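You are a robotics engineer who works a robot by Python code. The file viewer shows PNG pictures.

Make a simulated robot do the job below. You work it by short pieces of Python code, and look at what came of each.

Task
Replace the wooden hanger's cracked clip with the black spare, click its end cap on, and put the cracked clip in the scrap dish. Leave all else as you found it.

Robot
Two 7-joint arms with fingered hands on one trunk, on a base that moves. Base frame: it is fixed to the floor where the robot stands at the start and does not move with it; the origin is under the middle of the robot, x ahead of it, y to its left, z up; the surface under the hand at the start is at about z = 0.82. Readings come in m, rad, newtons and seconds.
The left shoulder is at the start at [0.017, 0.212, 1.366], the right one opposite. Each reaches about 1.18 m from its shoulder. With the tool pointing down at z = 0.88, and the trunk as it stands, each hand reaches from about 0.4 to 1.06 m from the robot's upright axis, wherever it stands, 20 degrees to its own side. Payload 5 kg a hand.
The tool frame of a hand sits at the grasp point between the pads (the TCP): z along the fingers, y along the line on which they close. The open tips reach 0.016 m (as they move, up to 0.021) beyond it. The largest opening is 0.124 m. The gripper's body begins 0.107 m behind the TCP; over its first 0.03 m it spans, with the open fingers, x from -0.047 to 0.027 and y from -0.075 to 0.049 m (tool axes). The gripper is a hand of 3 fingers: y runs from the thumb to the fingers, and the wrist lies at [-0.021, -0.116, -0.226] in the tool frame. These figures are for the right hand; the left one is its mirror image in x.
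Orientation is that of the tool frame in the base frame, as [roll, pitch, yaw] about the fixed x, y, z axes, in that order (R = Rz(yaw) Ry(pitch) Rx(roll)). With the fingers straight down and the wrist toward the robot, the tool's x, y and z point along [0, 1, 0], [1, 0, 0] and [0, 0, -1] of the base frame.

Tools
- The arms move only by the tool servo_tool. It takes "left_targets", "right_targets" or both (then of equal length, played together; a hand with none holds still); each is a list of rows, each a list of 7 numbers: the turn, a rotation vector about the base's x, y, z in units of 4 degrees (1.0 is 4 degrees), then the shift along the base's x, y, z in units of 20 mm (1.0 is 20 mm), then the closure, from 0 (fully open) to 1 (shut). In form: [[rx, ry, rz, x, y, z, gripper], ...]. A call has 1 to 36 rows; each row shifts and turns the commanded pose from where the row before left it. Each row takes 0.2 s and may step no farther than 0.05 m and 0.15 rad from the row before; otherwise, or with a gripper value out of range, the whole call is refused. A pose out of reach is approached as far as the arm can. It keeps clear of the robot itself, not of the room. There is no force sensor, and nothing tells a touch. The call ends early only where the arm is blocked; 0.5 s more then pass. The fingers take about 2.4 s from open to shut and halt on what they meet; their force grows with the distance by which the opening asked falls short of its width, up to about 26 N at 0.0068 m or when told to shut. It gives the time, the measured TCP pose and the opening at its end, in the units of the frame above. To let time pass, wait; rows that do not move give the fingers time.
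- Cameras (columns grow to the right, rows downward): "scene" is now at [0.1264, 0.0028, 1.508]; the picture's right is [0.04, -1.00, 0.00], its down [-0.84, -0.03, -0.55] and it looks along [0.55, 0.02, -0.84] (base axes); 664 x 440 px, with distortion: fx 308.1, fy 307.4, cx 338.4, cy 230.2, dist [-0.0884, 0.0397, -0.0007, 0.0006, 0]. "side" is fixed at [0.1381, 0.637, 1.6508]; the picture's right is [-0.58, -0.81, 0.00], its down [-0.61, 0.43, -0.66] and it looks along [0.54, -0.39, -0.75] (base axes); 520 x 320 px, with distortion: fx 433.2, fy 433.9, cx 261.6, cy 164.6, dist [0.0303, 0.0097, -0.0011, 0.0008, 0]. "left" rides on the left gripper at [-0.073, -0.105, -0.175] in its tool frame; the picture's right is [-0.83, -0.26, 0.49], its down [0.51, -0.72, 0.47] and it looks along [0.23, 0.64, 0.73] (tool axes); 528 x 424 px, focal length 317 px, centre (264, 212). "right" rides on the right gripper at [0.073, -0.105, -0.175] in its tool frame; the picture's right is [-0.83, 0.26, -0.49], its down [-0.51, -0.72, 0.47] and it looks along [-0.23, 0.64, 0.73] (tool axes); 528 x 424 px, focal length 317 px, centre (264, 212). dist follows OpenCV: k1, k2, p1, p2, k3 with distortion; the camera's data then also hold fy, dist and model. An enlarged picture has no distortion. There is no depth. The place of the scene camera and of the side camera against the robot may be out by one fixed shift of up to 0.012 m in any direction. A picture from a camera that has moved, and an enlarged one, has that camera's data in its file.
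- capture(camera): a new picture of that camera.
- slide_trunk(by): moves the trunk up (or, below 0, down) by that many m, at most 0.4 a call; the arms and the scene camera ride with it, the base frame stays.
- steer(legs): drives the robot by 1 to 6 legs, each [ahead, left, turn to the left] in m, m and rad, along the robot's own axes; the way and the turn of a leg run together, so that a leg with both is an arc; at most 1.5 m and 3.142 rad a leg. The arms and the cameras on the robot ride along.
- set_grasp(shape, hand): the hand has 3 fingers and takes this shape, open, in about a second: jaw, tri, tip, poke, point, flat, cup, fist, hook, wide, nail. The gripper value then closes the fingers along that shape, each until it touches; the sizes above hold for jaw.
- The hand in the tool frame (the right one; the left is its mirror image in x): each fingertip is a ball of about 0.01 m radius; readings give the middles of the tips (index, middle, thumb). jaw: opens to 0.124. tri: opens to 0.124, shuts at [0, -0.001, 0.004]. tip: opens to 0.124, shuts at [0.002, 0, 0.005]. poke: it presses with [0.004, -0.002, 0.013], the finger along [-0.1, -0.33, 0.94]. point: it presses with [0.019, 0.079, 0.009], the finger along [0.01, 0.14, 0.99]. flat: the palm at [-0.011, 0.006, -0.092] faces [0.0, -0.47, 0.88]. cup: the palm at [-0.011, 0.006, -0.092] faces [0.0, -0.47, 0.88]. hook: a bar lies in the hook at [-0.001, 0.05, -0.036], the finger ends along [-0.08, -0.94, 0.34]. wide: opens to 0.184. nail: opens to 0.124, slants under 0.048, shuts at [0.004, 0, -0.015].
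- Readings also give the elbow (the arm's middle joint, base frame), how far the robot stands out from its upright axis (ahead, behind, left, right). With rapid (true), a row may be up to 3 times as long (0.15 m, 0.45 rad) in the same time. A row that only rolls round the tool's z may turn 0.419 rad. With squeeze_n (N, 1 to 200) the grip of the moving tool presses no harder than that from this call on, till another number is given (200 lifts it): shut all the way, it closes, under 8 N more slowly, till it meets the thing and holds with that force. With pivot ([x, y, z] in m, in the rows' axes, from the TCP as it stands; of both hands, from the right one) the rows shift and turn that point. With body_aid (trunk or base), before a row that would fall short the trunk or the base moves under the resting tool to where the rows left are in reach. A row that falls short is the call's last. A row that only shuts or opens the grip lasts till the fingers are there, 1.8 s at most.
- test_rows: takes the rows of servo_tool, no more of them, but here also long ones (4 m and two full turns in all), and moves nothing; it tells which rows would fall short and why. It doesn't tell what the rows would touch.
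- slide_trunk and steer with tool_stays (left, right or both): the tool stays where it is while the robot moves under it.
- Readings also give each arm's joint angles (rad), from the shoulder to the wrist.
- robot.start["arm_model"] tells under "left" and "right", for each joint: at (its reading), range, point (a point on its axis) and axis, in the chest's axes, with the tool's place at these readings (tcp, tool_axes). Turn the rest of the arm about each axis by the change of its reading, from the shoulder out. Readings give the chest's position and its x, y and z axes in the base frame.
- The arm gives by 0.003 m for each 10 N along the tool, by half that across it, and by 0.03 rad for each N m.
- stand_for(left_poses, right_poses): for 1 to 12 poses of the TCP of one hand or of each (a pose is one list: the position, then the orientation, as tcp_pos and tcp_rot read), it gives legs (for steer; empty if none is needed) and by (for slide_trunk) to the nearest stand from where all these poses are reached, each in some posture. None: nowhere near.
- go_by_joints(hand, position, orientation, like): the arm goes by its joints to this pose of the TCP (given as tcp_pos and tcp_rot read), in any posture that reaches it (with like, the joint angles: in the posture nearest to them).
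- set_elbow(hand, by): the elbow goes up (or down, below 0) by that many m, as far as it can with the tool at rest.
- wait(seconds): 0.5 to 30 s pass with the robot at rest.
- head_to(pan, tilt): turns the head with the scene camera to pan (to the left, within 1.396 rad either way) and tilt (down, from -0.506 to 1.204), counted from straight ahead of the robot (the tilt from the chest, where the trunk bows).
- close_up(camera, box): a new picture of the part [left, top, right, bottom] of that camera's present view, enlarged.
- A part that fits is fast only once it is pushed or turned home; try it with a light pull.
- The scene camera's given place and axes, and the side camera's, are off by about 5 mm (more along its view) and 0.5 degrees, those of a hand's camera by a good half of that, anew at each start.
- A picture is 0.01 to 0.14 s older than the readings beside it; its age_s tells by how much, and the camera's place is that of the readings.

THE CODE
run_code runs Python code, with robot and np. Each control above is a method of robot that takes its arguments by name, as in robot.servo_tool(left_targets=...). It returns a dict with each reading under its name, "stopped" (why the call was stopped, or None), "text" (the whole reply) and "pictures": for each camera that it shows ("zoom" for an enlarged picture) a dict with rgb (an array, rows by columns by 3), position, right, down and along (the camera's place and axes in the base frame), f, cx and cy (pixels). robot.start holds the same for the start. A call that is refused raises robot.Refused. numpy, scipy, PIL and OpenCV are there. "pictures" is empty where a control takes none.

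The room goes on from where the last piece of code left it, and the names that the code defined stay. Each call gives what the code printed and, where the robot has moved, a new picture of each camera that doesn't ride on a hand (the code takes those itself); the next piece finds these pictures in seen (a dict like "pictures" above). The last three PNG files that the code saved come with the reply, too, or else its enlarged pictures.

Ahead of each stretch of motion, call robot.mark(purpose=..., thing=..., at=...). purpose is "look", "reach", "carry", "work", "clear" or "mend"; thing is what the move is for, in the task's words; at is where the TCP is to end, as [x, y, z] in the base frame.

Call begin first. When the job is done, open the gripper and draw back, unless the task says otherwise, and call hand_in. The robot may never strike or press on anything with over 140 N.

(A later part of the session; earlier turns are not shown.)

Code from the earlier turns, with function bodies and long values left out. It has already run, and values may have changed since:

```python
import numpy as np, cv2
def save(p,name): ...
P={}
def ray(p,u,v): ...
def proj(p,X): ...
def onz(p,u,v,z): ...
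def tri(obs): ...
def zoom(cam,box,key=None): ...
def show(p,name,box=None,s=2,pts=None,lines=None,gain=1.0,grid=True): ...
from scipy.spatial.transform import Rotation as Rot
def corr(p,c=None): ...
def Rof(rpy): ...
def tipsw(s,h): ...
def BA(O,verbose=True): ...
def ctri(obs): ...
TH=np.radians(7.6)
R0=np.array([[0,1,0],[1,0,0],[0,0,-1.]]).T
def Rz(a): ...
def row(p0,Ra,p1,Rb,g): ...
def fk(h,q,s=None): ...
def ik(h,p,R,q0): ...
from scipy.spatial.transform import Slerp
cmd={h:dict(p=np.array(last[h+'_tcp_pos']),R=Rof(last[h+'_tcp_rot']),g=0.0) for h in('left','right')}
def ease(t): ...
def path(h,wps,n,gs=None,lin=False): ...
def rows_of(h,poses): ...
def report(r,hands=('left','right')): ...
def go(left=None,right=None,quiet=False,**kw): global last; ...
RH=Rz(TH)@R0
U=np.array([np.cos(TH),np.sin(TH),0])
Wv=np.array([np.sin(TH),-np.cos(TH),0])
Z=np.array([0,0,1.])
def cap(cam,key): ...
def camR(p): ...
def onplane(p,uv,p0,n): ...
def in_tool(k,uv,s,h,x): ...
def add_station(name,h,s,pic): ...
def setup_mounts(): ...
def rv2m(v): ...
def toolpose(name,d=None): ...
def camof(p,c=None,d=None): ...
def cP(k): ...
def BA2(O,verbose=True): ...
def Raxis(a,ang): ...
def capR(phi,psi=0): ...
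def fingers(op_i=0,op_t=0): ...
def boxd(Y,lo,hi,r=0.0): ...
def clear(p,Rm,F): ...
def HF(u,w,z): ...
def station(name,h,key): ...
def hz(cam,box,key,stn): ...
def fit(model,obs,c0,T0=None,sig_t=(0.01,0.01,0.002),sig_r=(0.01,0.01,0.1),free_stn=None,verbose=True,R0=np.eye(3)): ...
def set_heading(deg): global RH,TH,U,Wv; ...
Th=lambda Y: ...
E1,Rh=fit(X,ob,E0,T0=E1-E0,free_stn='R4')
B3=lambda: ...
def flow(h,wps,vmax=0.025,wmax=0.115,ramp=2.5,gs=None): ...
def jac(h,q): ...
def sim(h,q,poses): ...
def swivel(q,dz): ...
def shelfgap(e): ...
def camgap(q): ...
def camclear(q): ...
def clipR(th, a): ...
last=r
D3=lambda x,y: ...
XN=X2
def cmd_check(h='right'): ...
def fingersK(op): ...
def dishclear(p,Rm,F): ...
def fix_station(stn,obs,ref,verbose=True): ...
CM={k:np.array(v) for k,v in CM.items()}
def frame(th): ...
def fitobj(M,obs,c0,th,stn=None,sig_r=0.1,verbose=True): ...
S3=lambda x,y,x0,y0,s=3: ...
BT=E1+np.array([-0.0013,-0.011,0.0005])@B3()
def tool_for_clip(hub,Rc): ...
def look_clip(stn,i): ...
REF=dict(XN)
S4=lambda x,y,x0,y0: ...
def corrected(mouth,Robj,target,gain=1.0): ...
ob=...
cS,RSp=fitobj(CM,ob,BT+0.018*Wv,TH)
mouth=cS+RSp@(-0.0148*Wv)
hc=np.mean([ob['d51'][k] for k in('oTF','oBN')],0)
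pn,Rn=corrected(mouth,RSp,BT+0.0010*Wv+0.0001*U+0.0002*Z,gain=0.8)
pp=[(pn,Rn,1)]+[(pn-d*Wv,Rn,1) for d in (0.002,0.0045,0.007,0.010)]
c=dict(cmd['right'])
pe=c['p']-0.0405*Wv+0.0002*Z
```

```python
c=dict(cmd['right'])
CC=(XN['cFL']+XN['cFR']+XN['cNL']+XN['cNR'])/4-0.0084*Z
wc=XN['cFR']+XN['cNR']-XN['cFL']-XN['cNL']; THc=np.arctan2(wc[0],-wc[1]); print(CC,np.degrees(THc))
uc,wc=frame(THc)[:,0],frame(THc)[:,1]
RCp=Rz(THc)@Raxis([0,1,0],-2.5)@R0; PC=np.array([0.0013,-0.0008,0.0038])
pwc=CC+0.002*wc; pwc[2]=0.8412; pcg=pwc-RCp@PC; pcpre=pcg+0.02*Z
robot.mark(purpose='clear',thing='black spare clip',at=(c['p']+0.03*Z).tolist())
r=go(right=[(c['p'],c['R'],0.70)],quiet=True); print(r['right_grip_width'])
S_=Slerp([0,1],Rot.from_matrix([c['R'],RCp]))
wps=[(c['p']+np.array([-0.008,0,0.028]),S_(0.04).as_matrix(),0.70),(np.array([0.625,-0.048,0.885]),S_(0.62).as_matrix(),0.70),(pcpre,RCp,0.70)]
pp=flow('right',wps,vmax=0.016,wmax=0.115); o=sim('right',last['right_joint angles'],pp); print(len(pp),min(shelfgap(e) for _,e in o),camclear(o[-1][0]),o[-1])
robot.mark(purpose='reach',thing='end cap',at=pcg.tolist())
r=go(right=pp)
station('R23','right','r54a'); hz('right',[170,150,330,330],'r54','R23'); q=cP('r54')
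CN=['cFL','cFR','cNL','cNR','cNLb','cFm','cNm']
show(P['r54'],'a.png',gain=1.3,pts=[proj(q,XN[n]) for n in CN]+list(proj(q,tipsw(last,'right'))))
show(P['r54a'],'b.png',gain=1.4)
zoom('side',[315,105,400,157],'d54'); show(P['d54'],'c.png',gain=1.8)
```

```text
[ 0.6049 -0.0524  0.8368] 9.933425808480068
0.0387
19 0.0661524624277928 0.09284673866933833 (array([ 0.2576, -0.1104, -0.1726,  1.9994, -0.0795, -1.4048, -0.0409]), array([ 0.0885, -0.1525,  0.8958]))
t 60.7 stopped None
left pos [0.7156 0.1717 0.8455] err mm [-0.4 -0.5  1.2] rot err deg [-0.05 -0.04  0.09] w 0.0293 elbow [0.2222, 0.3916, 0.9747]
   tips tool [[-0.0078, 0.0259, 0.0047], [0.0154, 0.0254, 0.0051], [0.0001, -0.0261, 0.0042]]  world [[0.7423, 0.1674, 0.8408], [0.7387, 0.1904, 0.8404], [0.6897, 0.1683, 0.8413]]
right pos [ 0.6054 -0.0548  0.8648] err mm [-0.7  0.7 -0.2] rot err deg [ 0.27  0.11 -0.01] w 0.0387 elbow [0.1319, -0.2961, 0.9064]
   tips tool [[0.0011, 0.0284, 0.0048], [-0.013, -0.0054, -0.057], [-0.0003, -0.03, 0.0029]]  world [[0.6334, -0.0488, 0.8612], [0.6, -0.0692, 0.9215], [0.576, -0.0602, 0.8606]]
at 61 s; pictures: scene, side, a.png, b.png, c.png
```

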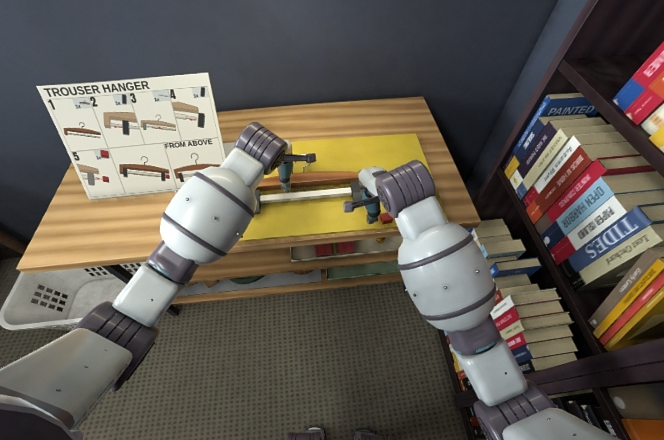

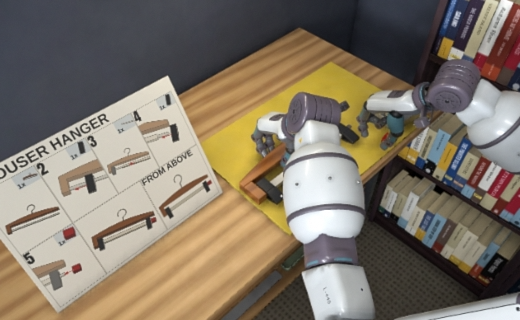

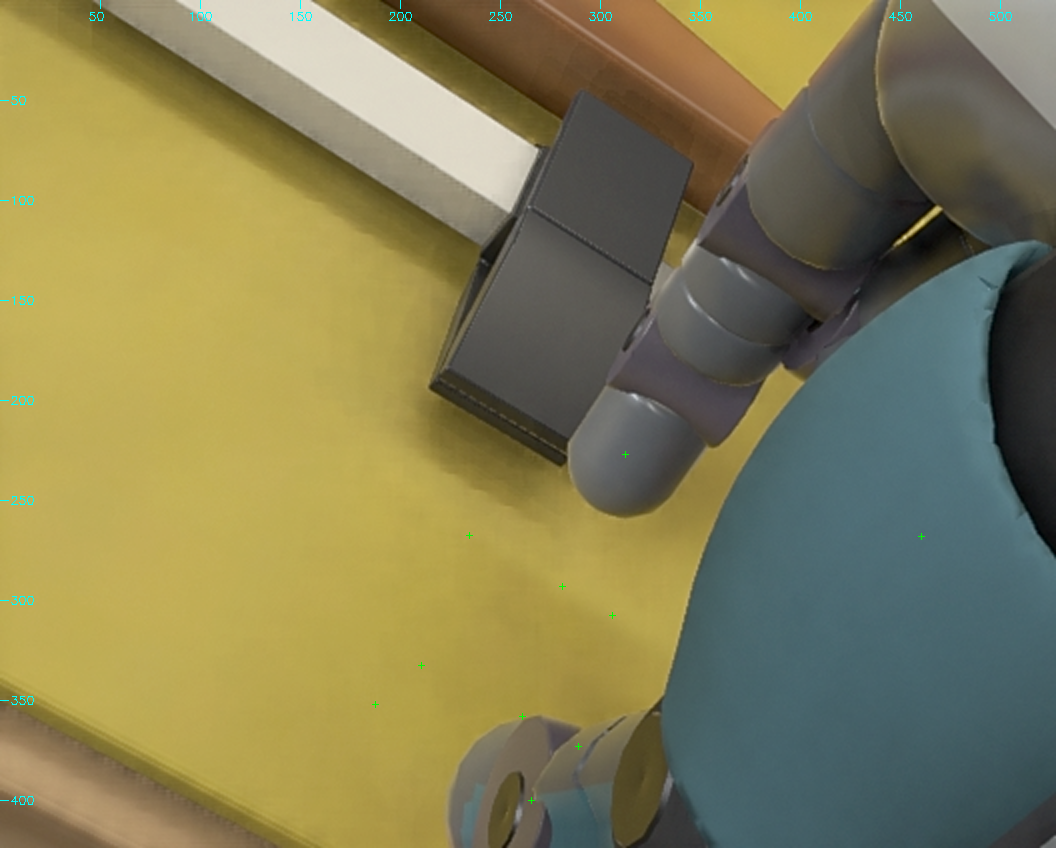

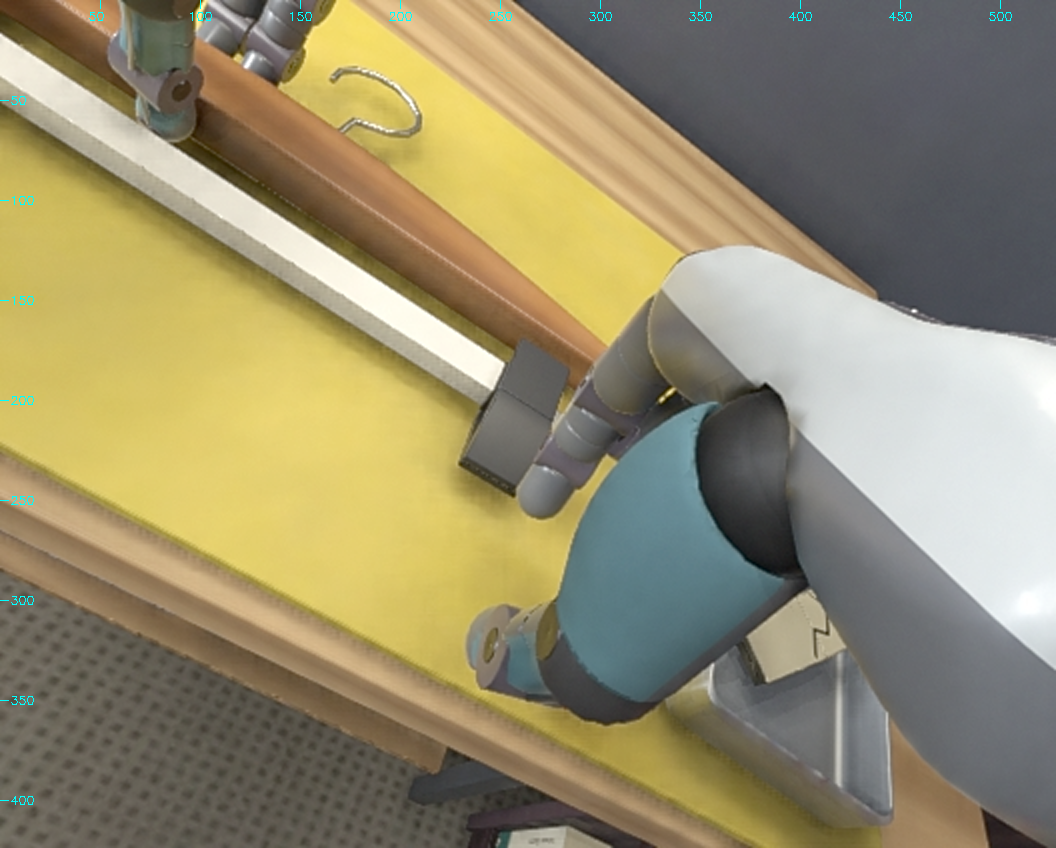

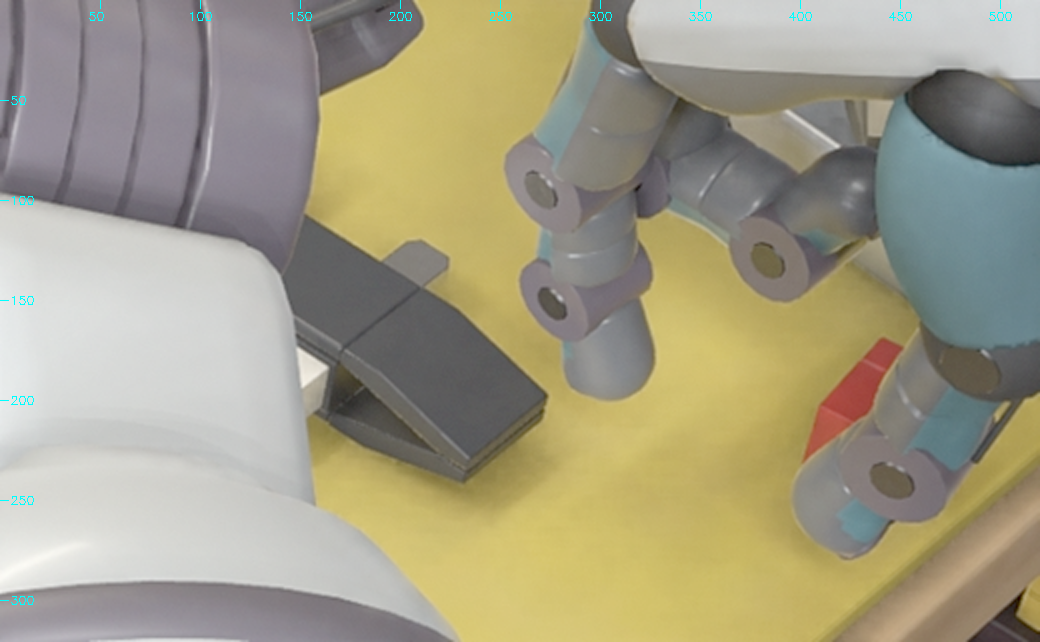

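```python
print(last['text'])
zoom('side',[355,115,440,167],'d55'); show(P['d55'],'a.png',gain=1.3)
zoom('scene',[335,175,445,248],'s55'); show(P['s55'],'b.png',gain=1.3)
zoom('side',[345,75,445,150],'d56'); show(P['d56'],'c.png',gain=1.2)
for p_,R_,g in pp: print(np.round(p_+R_@np.array([0,-0.03,0.003]),3),np.round(p_+R_@np.array([0,0.03,0.005]),3))
```

```text
time_s: 60.7
left_tcp_pos: [0.7156, 0.1717, 0.8455]
left_tcp_rot: [3.141, 0.001, 1.705]
left_grip_width: 0.0293
left_shape: jaw
left_fingertips: [[-0.0078, 0.0259, 0.0047], [0.0154, 0.0254, 0.0051], [0.0001, -0.0261, 0.0042]]
left_joint angles: [0.592, 0.428, -0.527, 1.726, 0.176, -1.353, 0.689]
left_elbow: [0.2222, 0.3916, 0.9747]
right_tcp_pos: [0.6054, -0.0548, 0.8648]
right_tcp_rot: [3.099, -0.005, 1.744]
right_grip_width: 0.0387
right_shape: tip
right_fingertips: [[0.0011, 0.0284, 0.0048], [-0.013, -0.0054, -0.057], [-0.0003, -0.03, 0.0029]]
right_joint angles: [0.354, 0.211, -0.422, 2.0, 0.07, -1.407, 0.326]
right_elbow: [0.1319, -0.2961, 0.9064]
right joints allow a turn about the tool's z of: [1.745, -4.014]
trunk travel left (down, up): [-0.549, 0.014]
robot x, y, heading: [0.0011, -0.0019, -0.004]
stands out: [0.787, 0.26, 0.485, 0.377]
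chest position: [-0.0037, -0.0001, 1.371]
chest axes: [[0.9841, 0.0, -0.1777], [0.0, 1.0, 0.0], [0.1777, 0.0, 0.9841]]
head pan, tilt: [0.035, 0.991]
[ 0.668 -0.058  0.848] [0.661 0.001 0.849]
[ 0.666 -0.058  0.857] [0.659 0.001 0.858]
[ 0.661 -0.058  0.871] [0.656 0.001 0.872]
[ 0.653 -0.06   0.875] [0.653 0.    0.877]
[ 0.646 -0.062  0.876] [ 0.652 -0.002  0.879]
[ 0.639 -0.064  0.877] [ 0.651 -0.005  0.88 ]
[ 0.633 -0.066  0.877] [ 0.651 -0.008  0.881]
[ 0.627 -0.067  0.877] [ 0.651 -0.012  0.882]
[ 0.621 -0.068  0.878] [ 0.65  -0.016  0.883]
[ 0.615 -0.069  0.878] [ 0.65  -0.02   0.883]
[ 0.609 -0.069  0.878] [ 0.649 -0.024  0.884]
[ 0.604 -0.069  0.878] [ 0.648 -0.028  0.884]
[ 0.598 -0.068  0.878] [ 0.646 -0.032  0.883]
[ 0.593 -0.067  0.876] [ 0.644 -0.036  0.88 ]
[ 0.588 -0.066  0.873] [ 0.642 -0.04   0.877]
[ 0.584 -0.064  0.869] [ 0.64  -0.044  0.872]
[ 0.58  -0.062  0.865] [ 0.638 -0.047  0.866]
[ 0.577 -0.061  0.862] [ 0.636 -0.05   0.863]
[ 0.577 -0.061  0.861] [ 0.636 -0.05   0.861]
at 61 s; pictures: a.png, b.png, c.png
```

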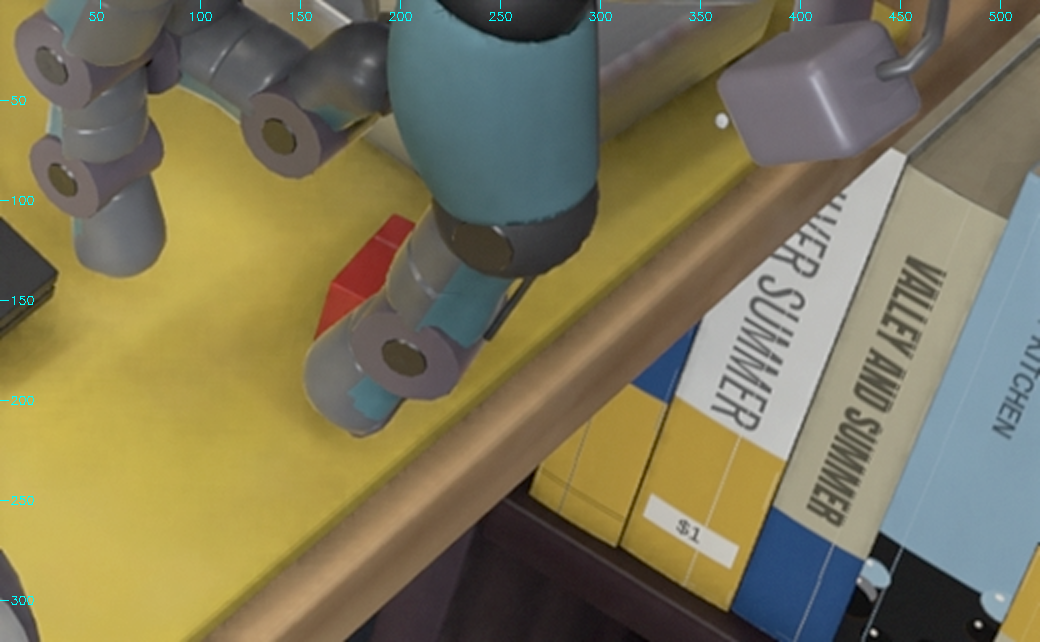

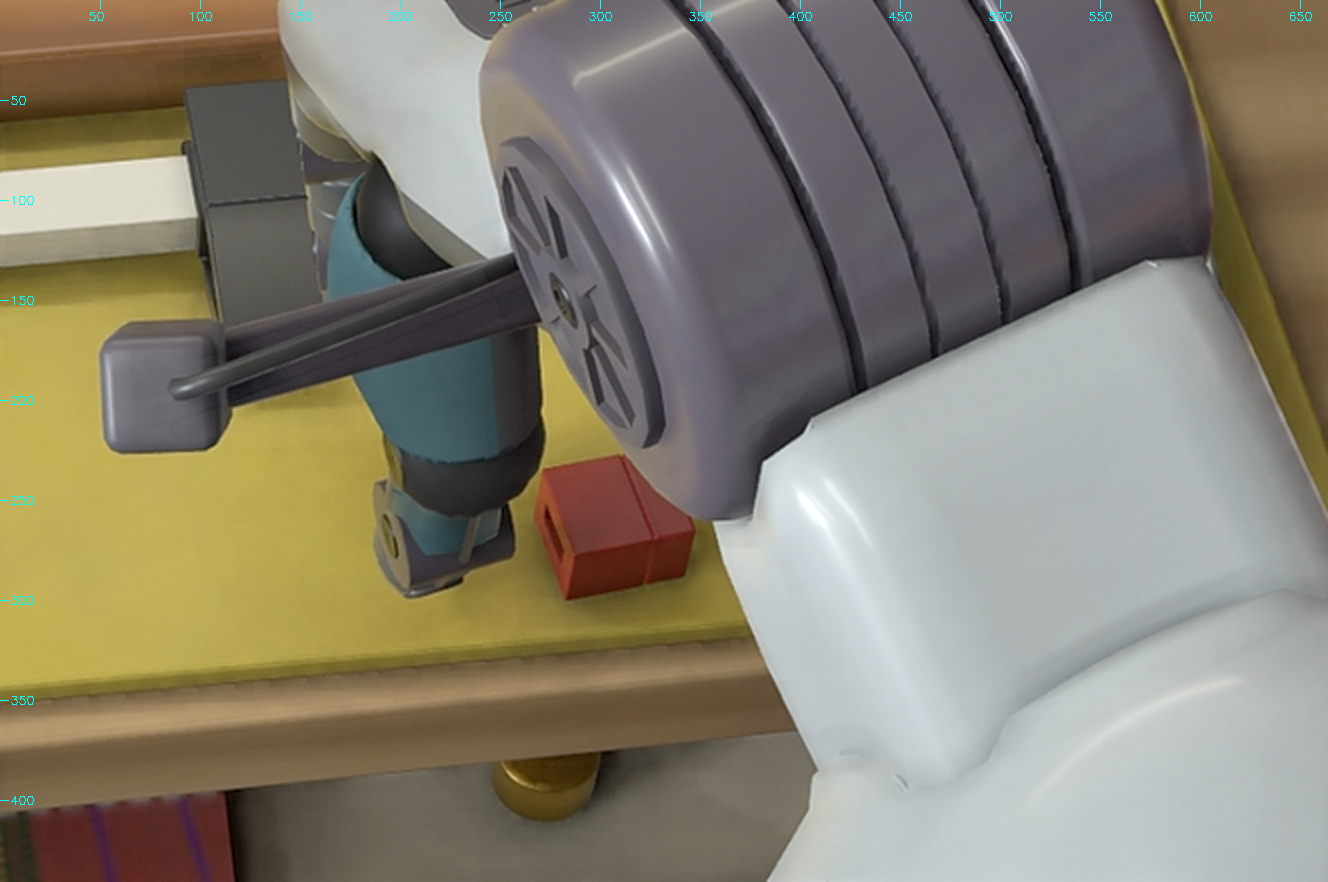

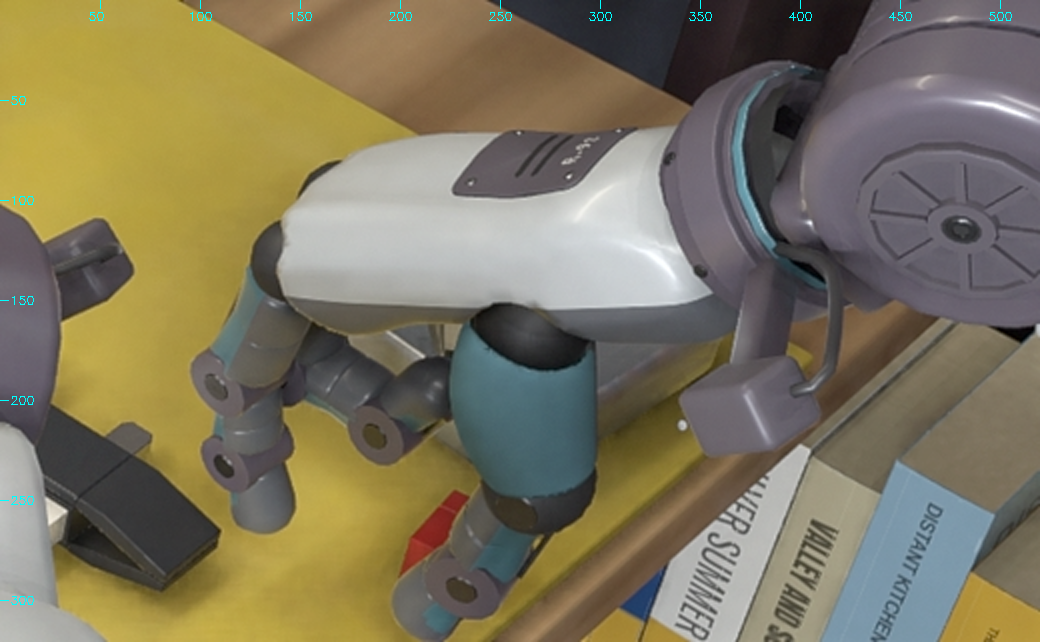

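```python
KM={}
for su,nu in((1,'F'),(-1,'N')):
    for w,nw in((-0.0137,'L'),(0.0040,'m'),(0.0137,'R')):
        KM[nu+nw]=np.array([su*0.0116,w,0.0084]);KM[nu+nw+'b']=np.array([su*0.0116,w,-0.0084])
ob={'s55':dict(FL=(272,235),Fm=(311,227.5),NL=(286,276.5),Nm=(327,269),NR=(347,265),NLb=(284,300),NRb=(343,287.5),FLb=(267.5,257)),'d55':dict(FL=(166,143),FR=(197,107),FLb=(157,168))}
cK,RKc=fitobj(KM,ob,[0.595,-0.105,0.837],np.radians(17),sig_r=0.03)
THc=np.radians(17)+Rot.from_matrix(RKc).as_rotvec()[2]; print(np.degrees(THc))
uc,wc=frame(THc)[:,0],frame(THc)[:,1]
RCp=Rz(THc)@Raxis([0,1,0],-2.5)@R0
pwc=cK+0.002*wc; pwc[2]=0.8412; pcg=pwc-RCp@PC; pcpre=pcg+0.014*Z
c=dict(cmd['right'])
pp=flow('right',[((c['p']+pcg)/2*[1,1,0]+[0,0,0.870],Rz(0.06)@c['R'],0.68),(pcpre+0.006*Z,RCp,0.68),(pcpre,RCp,0.68)],vmax=0.011); o=sim('right',last['right_joint angles'],pp)
print(len(pp),o[-1],min(shelfgap(e) for _,e in o))
for p_,R_,g in pp: print(np.round(frame(THc).T@(p_+R_@np.array([0,-0.031,0.003])-cK),3),np.round(frame(THc).T@(p_+R_@np.array([0,0.03,0.005])-cK),3))
```

```text
centre [ 0.5992 -0.1049  0.8367] rot deg [-0.5179  0.1056 -1.9074] stn [0. 0. 0. 0. 0. 0.]
{('s55', 'FL'): [-0.4, 0.0], ('s55', 'Fm'): [-0.8, -0.0], ('s55', 'NL'): [1.6, 0.8], ('s55', 'Nm'): [-0.2, 0.5], ('s55', 'NR'): [1.2, 0.3], ('s55', 'NLb'): [-0.7, -0.9], ('s55', 'NRb'): [-0.2, -0.3], ('s55', 'FLb'): [0.1, 0.2], ('d55', 'FL'): [-0.8, -1.3], ('d55', 'FR'): [0.0, -0.7], ('d55', 'FLb'): [0.4, 1.5]}
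15.092590069053964
9 (array([ 0.3265,  0.3166, -0.3581,  2.0188,  0.2307, -1.3471,  0.2221]), array([ 0.1166, -0.3483,  0.9177])) 0.0646768991258882
[-0.012 -0.047  0.025] [ 0.049 -0.042  0.025]
[-0.014 -0.042  0.026] [ 0.047 -0.037  0.027]
[-0.017 -0.033  0.028] [ 0.044 -0.03   0.029]
[-0.02  -0.024  0.029] [ 0.041 -0.022  0.03 ]
[-0.023 -0.015  0.029] [ 0.038 -0.014  0.029]
[-0.027 -0.006  0.027] [ 0.034 -0.005  0.028]
[-0.03   0.002  0.025] [0.031 0.003 0.026]
[-0.03   0.003  0.02 ] [0.031 0.003 0.021]
[-0.03   0.003  0.018] [0.031 0.003 0.019]
at 61 s; pictures: none, as the robot has not moved
```

```python
robot.mark(purpose='mend',thing='end cap',at=pcg.tolist())
mid=pcpre-0.027*wc+0.011*Z+0.002*uc
pp=flow('right',[(mid,Rz(0.07)@c['R'],0.68),(pcpre-0.003*wc+0.004*Z,RCp,0.68),(pcpre,RCp,0.68)],vmax=0.011)
r=go(right=pp)
station('R24','right','r57a'); hz('right',[190,200,330,350],'r57','R24'); q=cP('r57')
KW=lambda c_,th,Rm=np.eye(3):{k:c_+Rm@frame(th)@v for k,v in KM.items()}
K0=KW(cK,THc)
show(P['r57'],'a.png',gain=1.3,pts=[proj(q,K0[n]) for n in ['FL','FR','NL','NLb','FLb','Fm']]+list(proj(q,tipsw(last,'right'))))
zoom('side',[355,105,440,157],'d57'); q=cP('d57'); show(P['d57'],'b.png',gain=1.3,pts=[proj(q,K0[n]) for n in ['FL','FR','NL','NLb','FLb','Fm']])
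```

```text
t 62.6 stopped None
left pos [0.7155 0.1718 0.8455] err mm [-0.5 -0.4  1.2] rot err deg [-0.05 -0.04  0.09] w 0.0294 elbow [0.2222, 0.3916, 0.9747]
   tips tool [[-0.0078, 0.0259, 0.0047], [0.0154, 0.0254, 0.0051], [0.0001, -0.0261, 0.0042]]  world [[0.7422, 0.1675, 0.8408], [0.7386, 0.1905, 0.8404], [0.6896, 0.1684, 0.8413]]
right pos [ 0.6009 -0.109   0.858 ] err mm [ 0.2 -1.  -1. ] rot err deg [-0.04 -0.07 -0.24] w 0.0401 elbow [0.1178, -0.3522, 0.9194]
   tips tool [[0.0005, 0.0288, 0.0053], [-0.0138, -0.0044, -0.0569], [-0.0003, -0.03, 0.0029]]  world [[0.6288, -0.1011, 0.854], [0.5977, -0.1241, 0.9147], [0.5721, -0.1169, 0.8538]]
at 63 s; pictures: scene, side, a.png, b.png
```

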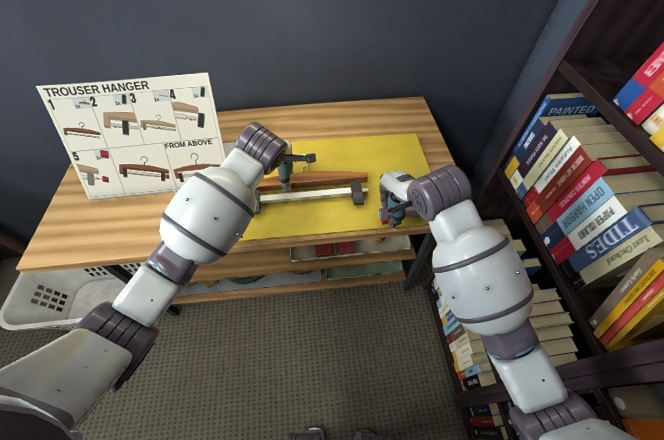

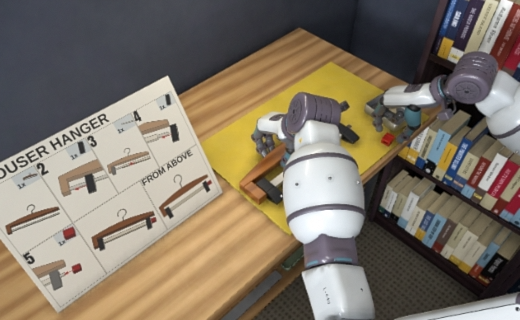

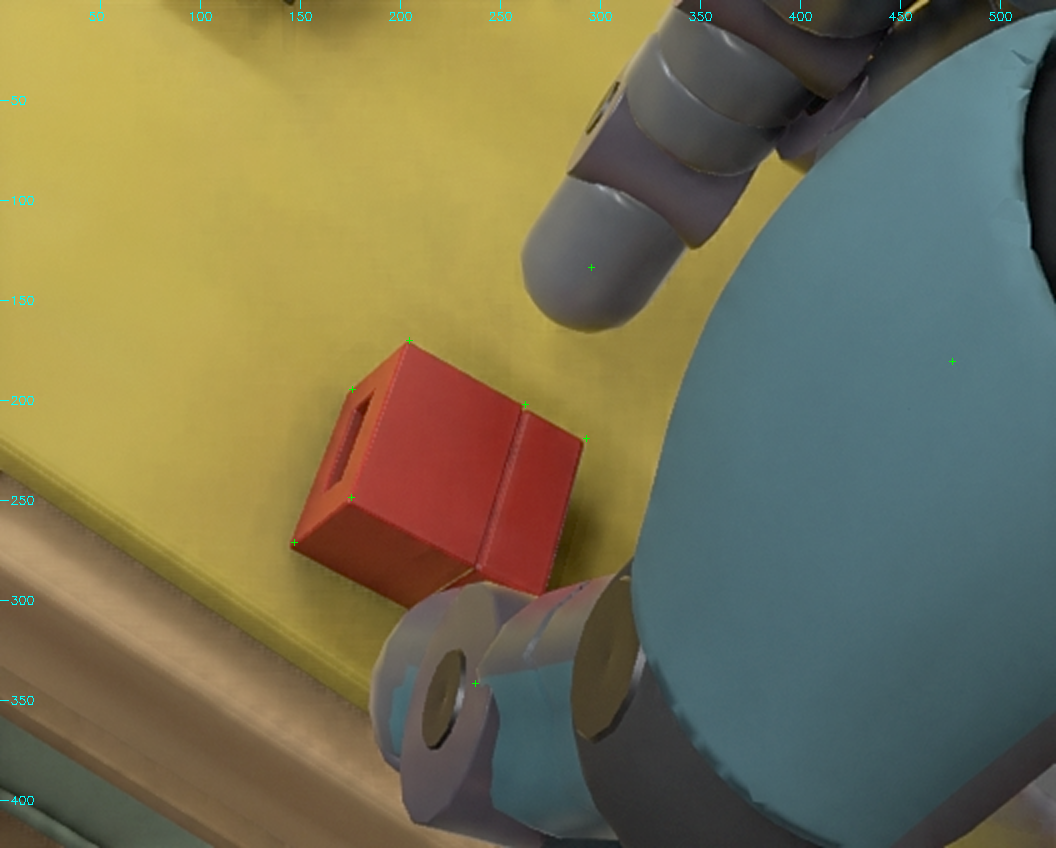

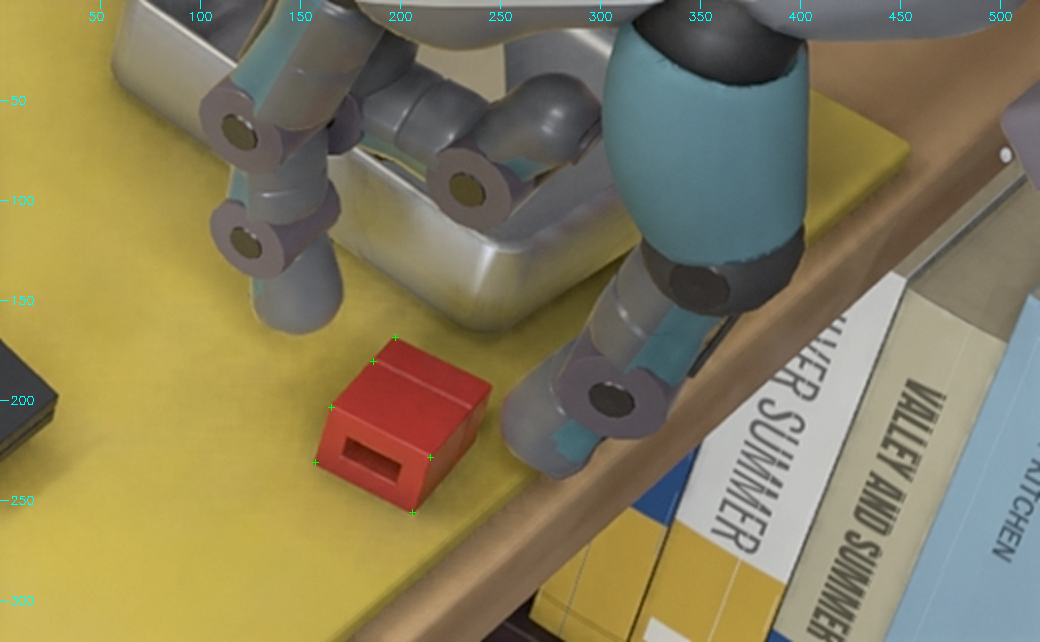

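```python
ob={'r57':dict(FL=(204,171),FR=(292,221),Fm=(262.5,205),NL=(175,251),NLb=(145.5,273),FLb=(174,196),Nm=(239,284)),'d57':dict(FL=(165,203),FR=(198,168.5),NR=(246,193),NL=(215,228),NLb=(206,256),FLb=(157,231)),'s55':ob['s55']}
cK,RKc=fitobj(KM,ob,cK,THc,stn='R24',sig_r=0.03)
THc=THc+Rot.from_matrix(RKc).as_rotvec()[2]; uc,wc=frame(THc)[:,0],frame(THc)[:,1]
RCp=Rz(THc)@Raxis([0,1,0],-2.5)@R0
pwc=cK+0.002*wc; pwc[2]=0.8416; pcg=pwc-RCp@PC
offR=cmd['right']['p']-toolpose('R24')[0]; print(offR); offR=offR*0.7
robot.mark(purpose='reach',thing='end cap',at=pcg.tolist())
pp=path('right',[(pcg+offR,RCp,0.74)],4)+[(pcg+offR,RCp,0.79),(pcg+offR,RCp,0.83),(pcg+offR,RCp,1.0)]
r=go(right=pp)
station('R25','right','r58a'); hz('right',[190,200,330,350],'r58','R25'); q=cP('r58'); K0=KW(cK,THc)
show(P['r58'],'a.png',gain=1.3,pts=[proj(q,K0[n]) for n in ['FL','FR','NL','NLb','FLb','Fm']]+list(proj(q,tipsw(last,'right'))))
zoom('side',[355,105,440,157],'d58'); q=cP('d58'); show(P['d58'],'b.png',gain=1.3,box=[100,120,300,290],s=5,pts=[proj(q,K0[n]) for n in ['FL','FR','NL','NLb','FLb','Fm']])
```

```text
centre [ 0.5991 -0.1049  0.8367] rot deg [ 0.1035  0.3441 -0.1048] stn [ 0.0005  0.0002  0.0001 -0.     -0.0001 -0.0001]
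{('r57', 'FL'): [-0.3, 0.7], ('r57', 'FR'): [0.5, 0.3], ('r57', 'Fm'): [-0.9, -1.0], ('r57', 'NL'): [0.0, -0.7], ('r57', 'NLb'): [0.6, -0.2], ('r57', 'FLb'): [1.3, 0.5], ('r57', 'Nm'): [-1.3, -0.4], ('d57', 'FL'): [0.5, 0.1], ('d57', 'FR'): [-0.8, -0.2], ('d57', 'NR'): [0.2, -0.5], ('d57', 'NL'): [-0.3, -0.1], ('d57', 'NLb'): [0.1, -0.1], ('d57', 'FLb'): [0.4, 0.2], ('s55', 'FL'): [-0.1, -0.2], ('s55', 'Fm'): [-0.6, 0.1], ('s55', 'NL'): [1.8, 0.6], ('s55', 'Nm'): [-0.1, 0.6], ('s55', 'NR'): [1.3, 0.6], ('s55', 'NLb'): [-0.9, -0.9], ('s55', 'NRb'): [-0.5, 0.2], ('s55', 'FLb'): [-0.0, 0.2]}
[-0.001   0.0011  0.0008]
t 65.2 stopped None
left pos [0.7156 0.172  0.8454] err mm [-0.4 -0.2  1.1] rot err deg [-0.12  0.02  0.2 ] w 0.0301 elbow [0.2245, 0.3935, 0.971]
   tips tool [[-0.0094, 0.0257, 0.0049], [0.0156, 0.0245, 0.0058], [0.0001, -0.0261, 0.0042]]  world [[0.7423, 0.1662, 0.8405], [0.7378, 0.1908, 0.8396], [0.6897, 0.1685, 0.8412]]
right pos [ 0.6011 -0.1083  0.846 ] err mm [ 1.2 -1.1  0. ] rot err deg [-0.08 -0.14 -0.19] w 0.0202 elbow [0.1147, -0.3514, 0.9199]
   tips tool [[0.0039, 0.018, 0.0049], [-0.0127, -0.0052, -0.0677], [0.0005, -0.0185, 0.0028]]  world [[0.6177, -0.0999, 0.8419], [0.5963, -0.1226, 0.9134], [0.5832, -0.1125, 0.8424]]
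at 65 s; pictures: scene, side, a.png, b.png
```

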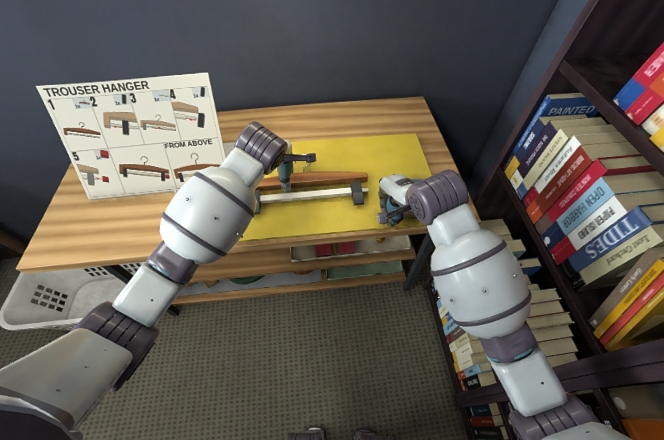

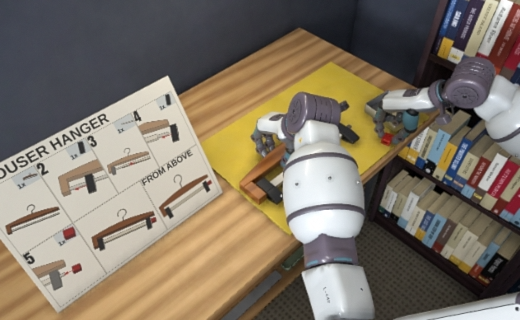

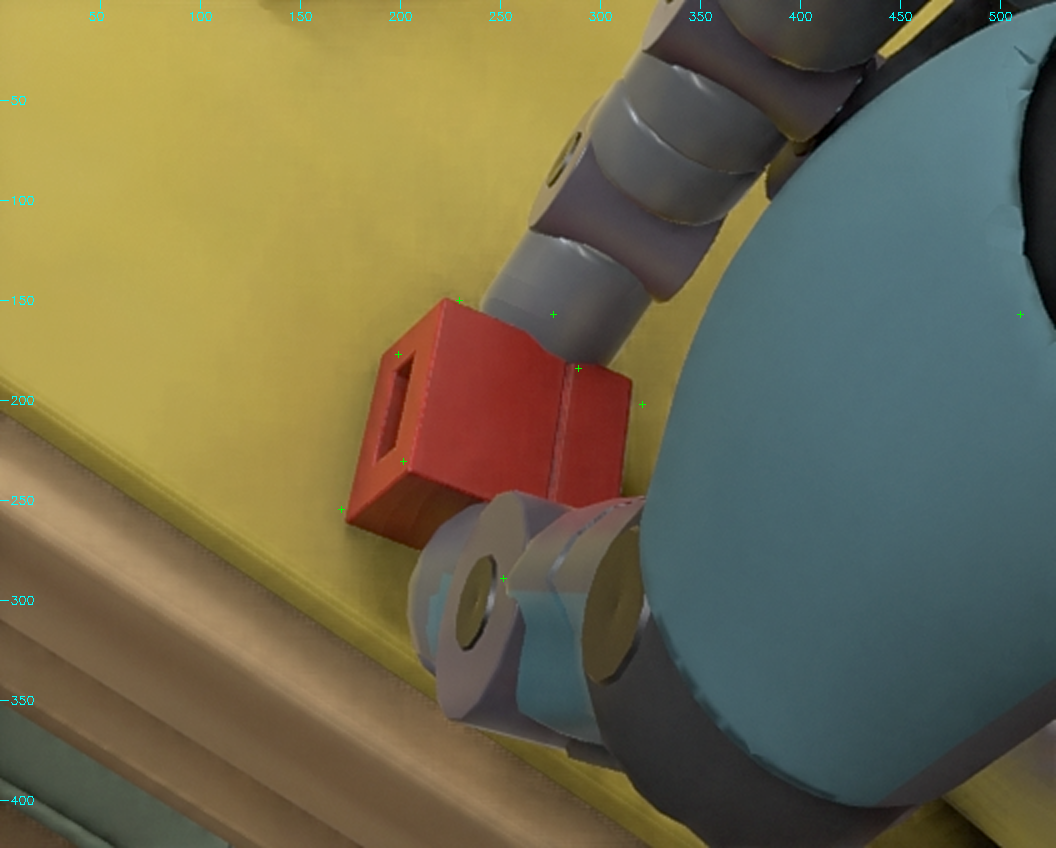

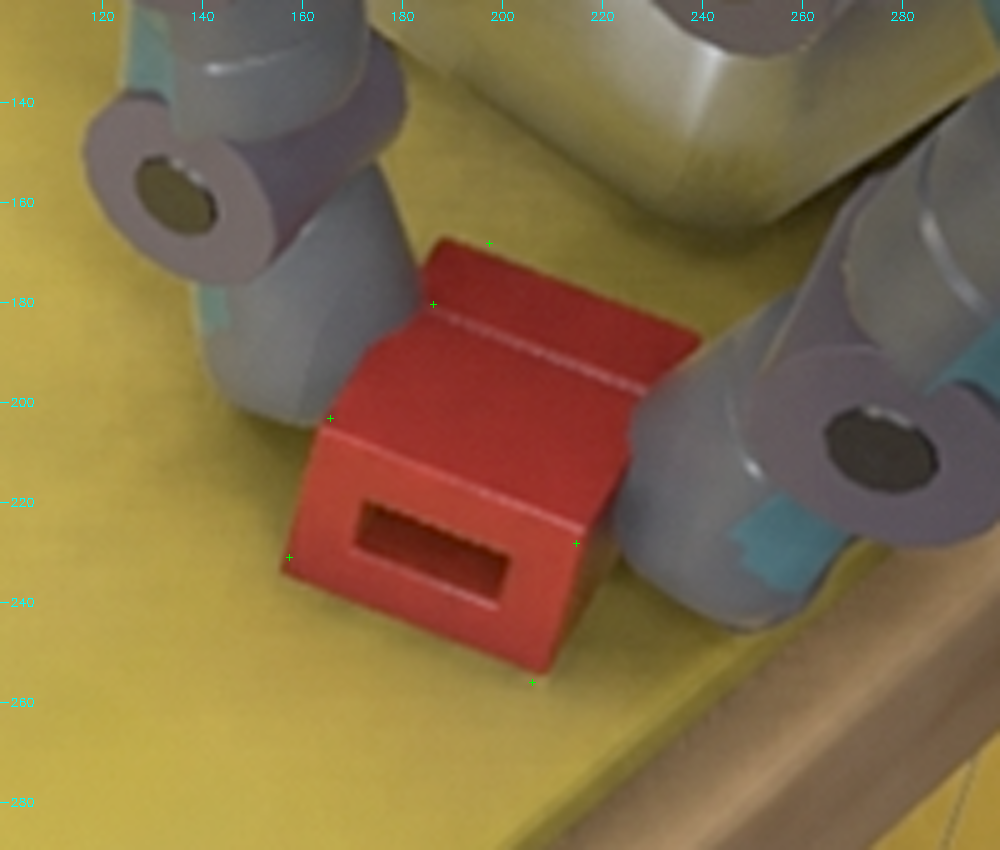

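```python
S5=lambda x,y:S3(x,y,100,120,5)
ob={'r58':dict(FL=(223,148.5),FR=(316.5,190),Fm=(285,181),NL=(205.5,236),NLb=(172.5,261),FLb=(191,178)),'d58':{n:S5(*uv) for n,uv in dict(FL=(319,428),FR=(443,236),NR=(702,338),NL=(584,529),NLb=(543,676),FLb=(281,571)).items()}}
cK2,RK2=fitobj(KM,ob,cK,THc+0.15,stn='R25',sig_r=0.1)
pt,Rt=toolpose('R25'); Rcap=RK2@Rz(THc+0.15)
mouthK=cK2+Rcap@np.array([0,0.0137,0]); mouth_t=(mouthK-pt)@Rt; Rcap_t=Rt.T@Rcap; print('mouth in tool',mouth_t)
for uv in [(366,498),(513,556),(498,606),(352,549)]: print('socket corner',np.round(1000*(Rcap.T@(onplane(cP('d58'),S5(*uv),mouthK,Rcap[:,1])-mouthK)),1))
def tool_for_cap(m,Rc):
    Rt_=Rc@Rcap_t.T; return m-Rt_@mouth_t,Rt_
pins,Rins=tool_for_cap(BT+0.009*Wv+0.0003*Z,Rz(TH)); print(pins,np.degrees(Rot.from_matrix(Rins@RH.T).as_rotvec()))
c=dict(cmd['right']); S_=Slerp([0,1],Rot.from_matrix([c['R'],Rins])); offR=np.array([0,0.0008,0.0005])
wps=[(c['p']+np.array([0.004,0.002,0.016]),S_(0.1).as_matrix(),1),(pins+offR+np.array([-0.012,-0.004,0.014]),S_(0.92).as_matrix(),1),(pins+offR,Rins,1)]
pp=flow('right',wps,vmax=0.013,wmax=0.08); o=sim('right',last['right_joint angles'],pp); print(len(pp),min(shelfgap(e) for _,e in o),[np.round(e,3).tolist() for _,e in o[::3]])
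# clearance of the index to the wood with the cap home
ph,_=tool_for_cap(BT-0.0175*Wv,Rz(TH))
for op in (-0.003,0.002):
    pts=np.array([(0.003,0.0215+op,0.005),(0.003,0.033+op*.8,-0.0088),(0.003,0.045,-0.037)]); Y=np.concatenate([np.linspace(a,b,15) for a,b in zip(pts[:-1],pts[1:])])@Rins.T+ph
    print(op,boxd((Y-E1)@B3().T,(0.0385,-0.3,-0.012),(0.056,-0.0057,0.0127),0.002).min()-0.0095)
```

```text
centre [ 0.6006 -0.1043  0.8367] rot deg [ 0.1095  0.9658 -1.4024] stn [ 0.0008  0.0002  0.0001  0.     -0.     -0.    ]
{('r58', 'FL'): [-0.4, 1.9], ('r58', 'FR'): [-0.4, 1.2], ('r58', 'Fm'): [-1.1, -3.9], ('r58', 'NL'): [0.2, -0.4], ('r58', 'NLb'): [1.1, -0.8], ('r58', 'FLb'): [0.8, -0.4], ('d58', 'FL'): [0.5, 0.2], ('d58', 'FR'): [0.1, 0.6], ('d58', 'NR'): [0.1, 0.1], ('d58', 'NL'): [-0.1, 0.4], ('d58', 'NLb'): [-0.2, -0.7], ('d58', 'FLb'): [0.4, -0.1]}
mouth in tool [ 0.0178 -0.0018  0.0093]
socket corner [ 6.5 -0.   2.9]
socket corner [-6.6  0.   2.8]
socket corner [-6.5 -0.  -3.1]
socket corner [ 6.5 -0.  -3.2]
[ 0.6959 -0.0854  0.8496] [-0.0787 -3.4908 -7.3585]
13 0.06290785404835772 [[0.113, -0.351, 0.918], [0.131, -0.334, 0.917], [0.155, -0.311, 0.918], [0.18, -0.289, 0.922], [0.185, -0.28, 0.923]]
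-0.003 0.0046165741549457455
0.002 0.0015037386787865644
at 65 s; pictures: none, as the robot has not moved
```

```python
robot.mark(purpose='carry',thing='end cap',at=pins.tolist())
r=go(right=pp+[pp[-1]])
def look_cap(stn,i):
    station(stn,'right','r%da'%i); hz('right',[175,205,295,325],'r%d'%i,stn); zoom('scene',[315,165,425,238],'s%d'%i); zoom('side',[315,95,400,147],'d%d'%i)
    show(P['r%d'%i],'a.png',gain=1.5)
    show(P['s%d'%i],'b.png',box=[190,60,420,260],s=4,gain=1.5)
    show(P['d%d'%i],'c.png',box=[140,90,340,250],s=5,gain=1.5)
look_cap('R26',60)
```

```text
t 68.1 stopped None
left pos [0.7155 0.1718 0.8454] err mm [-0.5 -0.4  1.1] rot err deg [-0.05 -0.04  0.15] w 0.0298 elbow [0.2241, 0.3934, 0.9705]
   tips tool [[-0.0083, 0.0258, 0.0051], [0.0156, 0.0239, 0.0049], [0.0001, -0.0261, 0.0042]]  world [[0.7422, 0.167, 0.8403], [0.7371, 0.1905, 0.8405], [0.6896, 0.1684, 0.8412]]
right pos [ 0.6945 -0.0839  0.848 ] err mm [-1.4  0.7 -2.1] rot err deg [-0.05  0.11  0.23] w 0.0195 elbow [0.194, -0.2983, 0.9274]
   tips tool [[0.0043, 0.0196, 0.0041], [-0.0131, -0.0032, -0.0714], [0.0029, -0.019, 0.0028]]  world [[0.7141, -0.0789, 0.845], [0.6876, -0.0967, 0.9192], [0.6756, -0.0817, 0.8441]]
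at 68 s; pictures: scene, side, a.png, b.png, c.png
```

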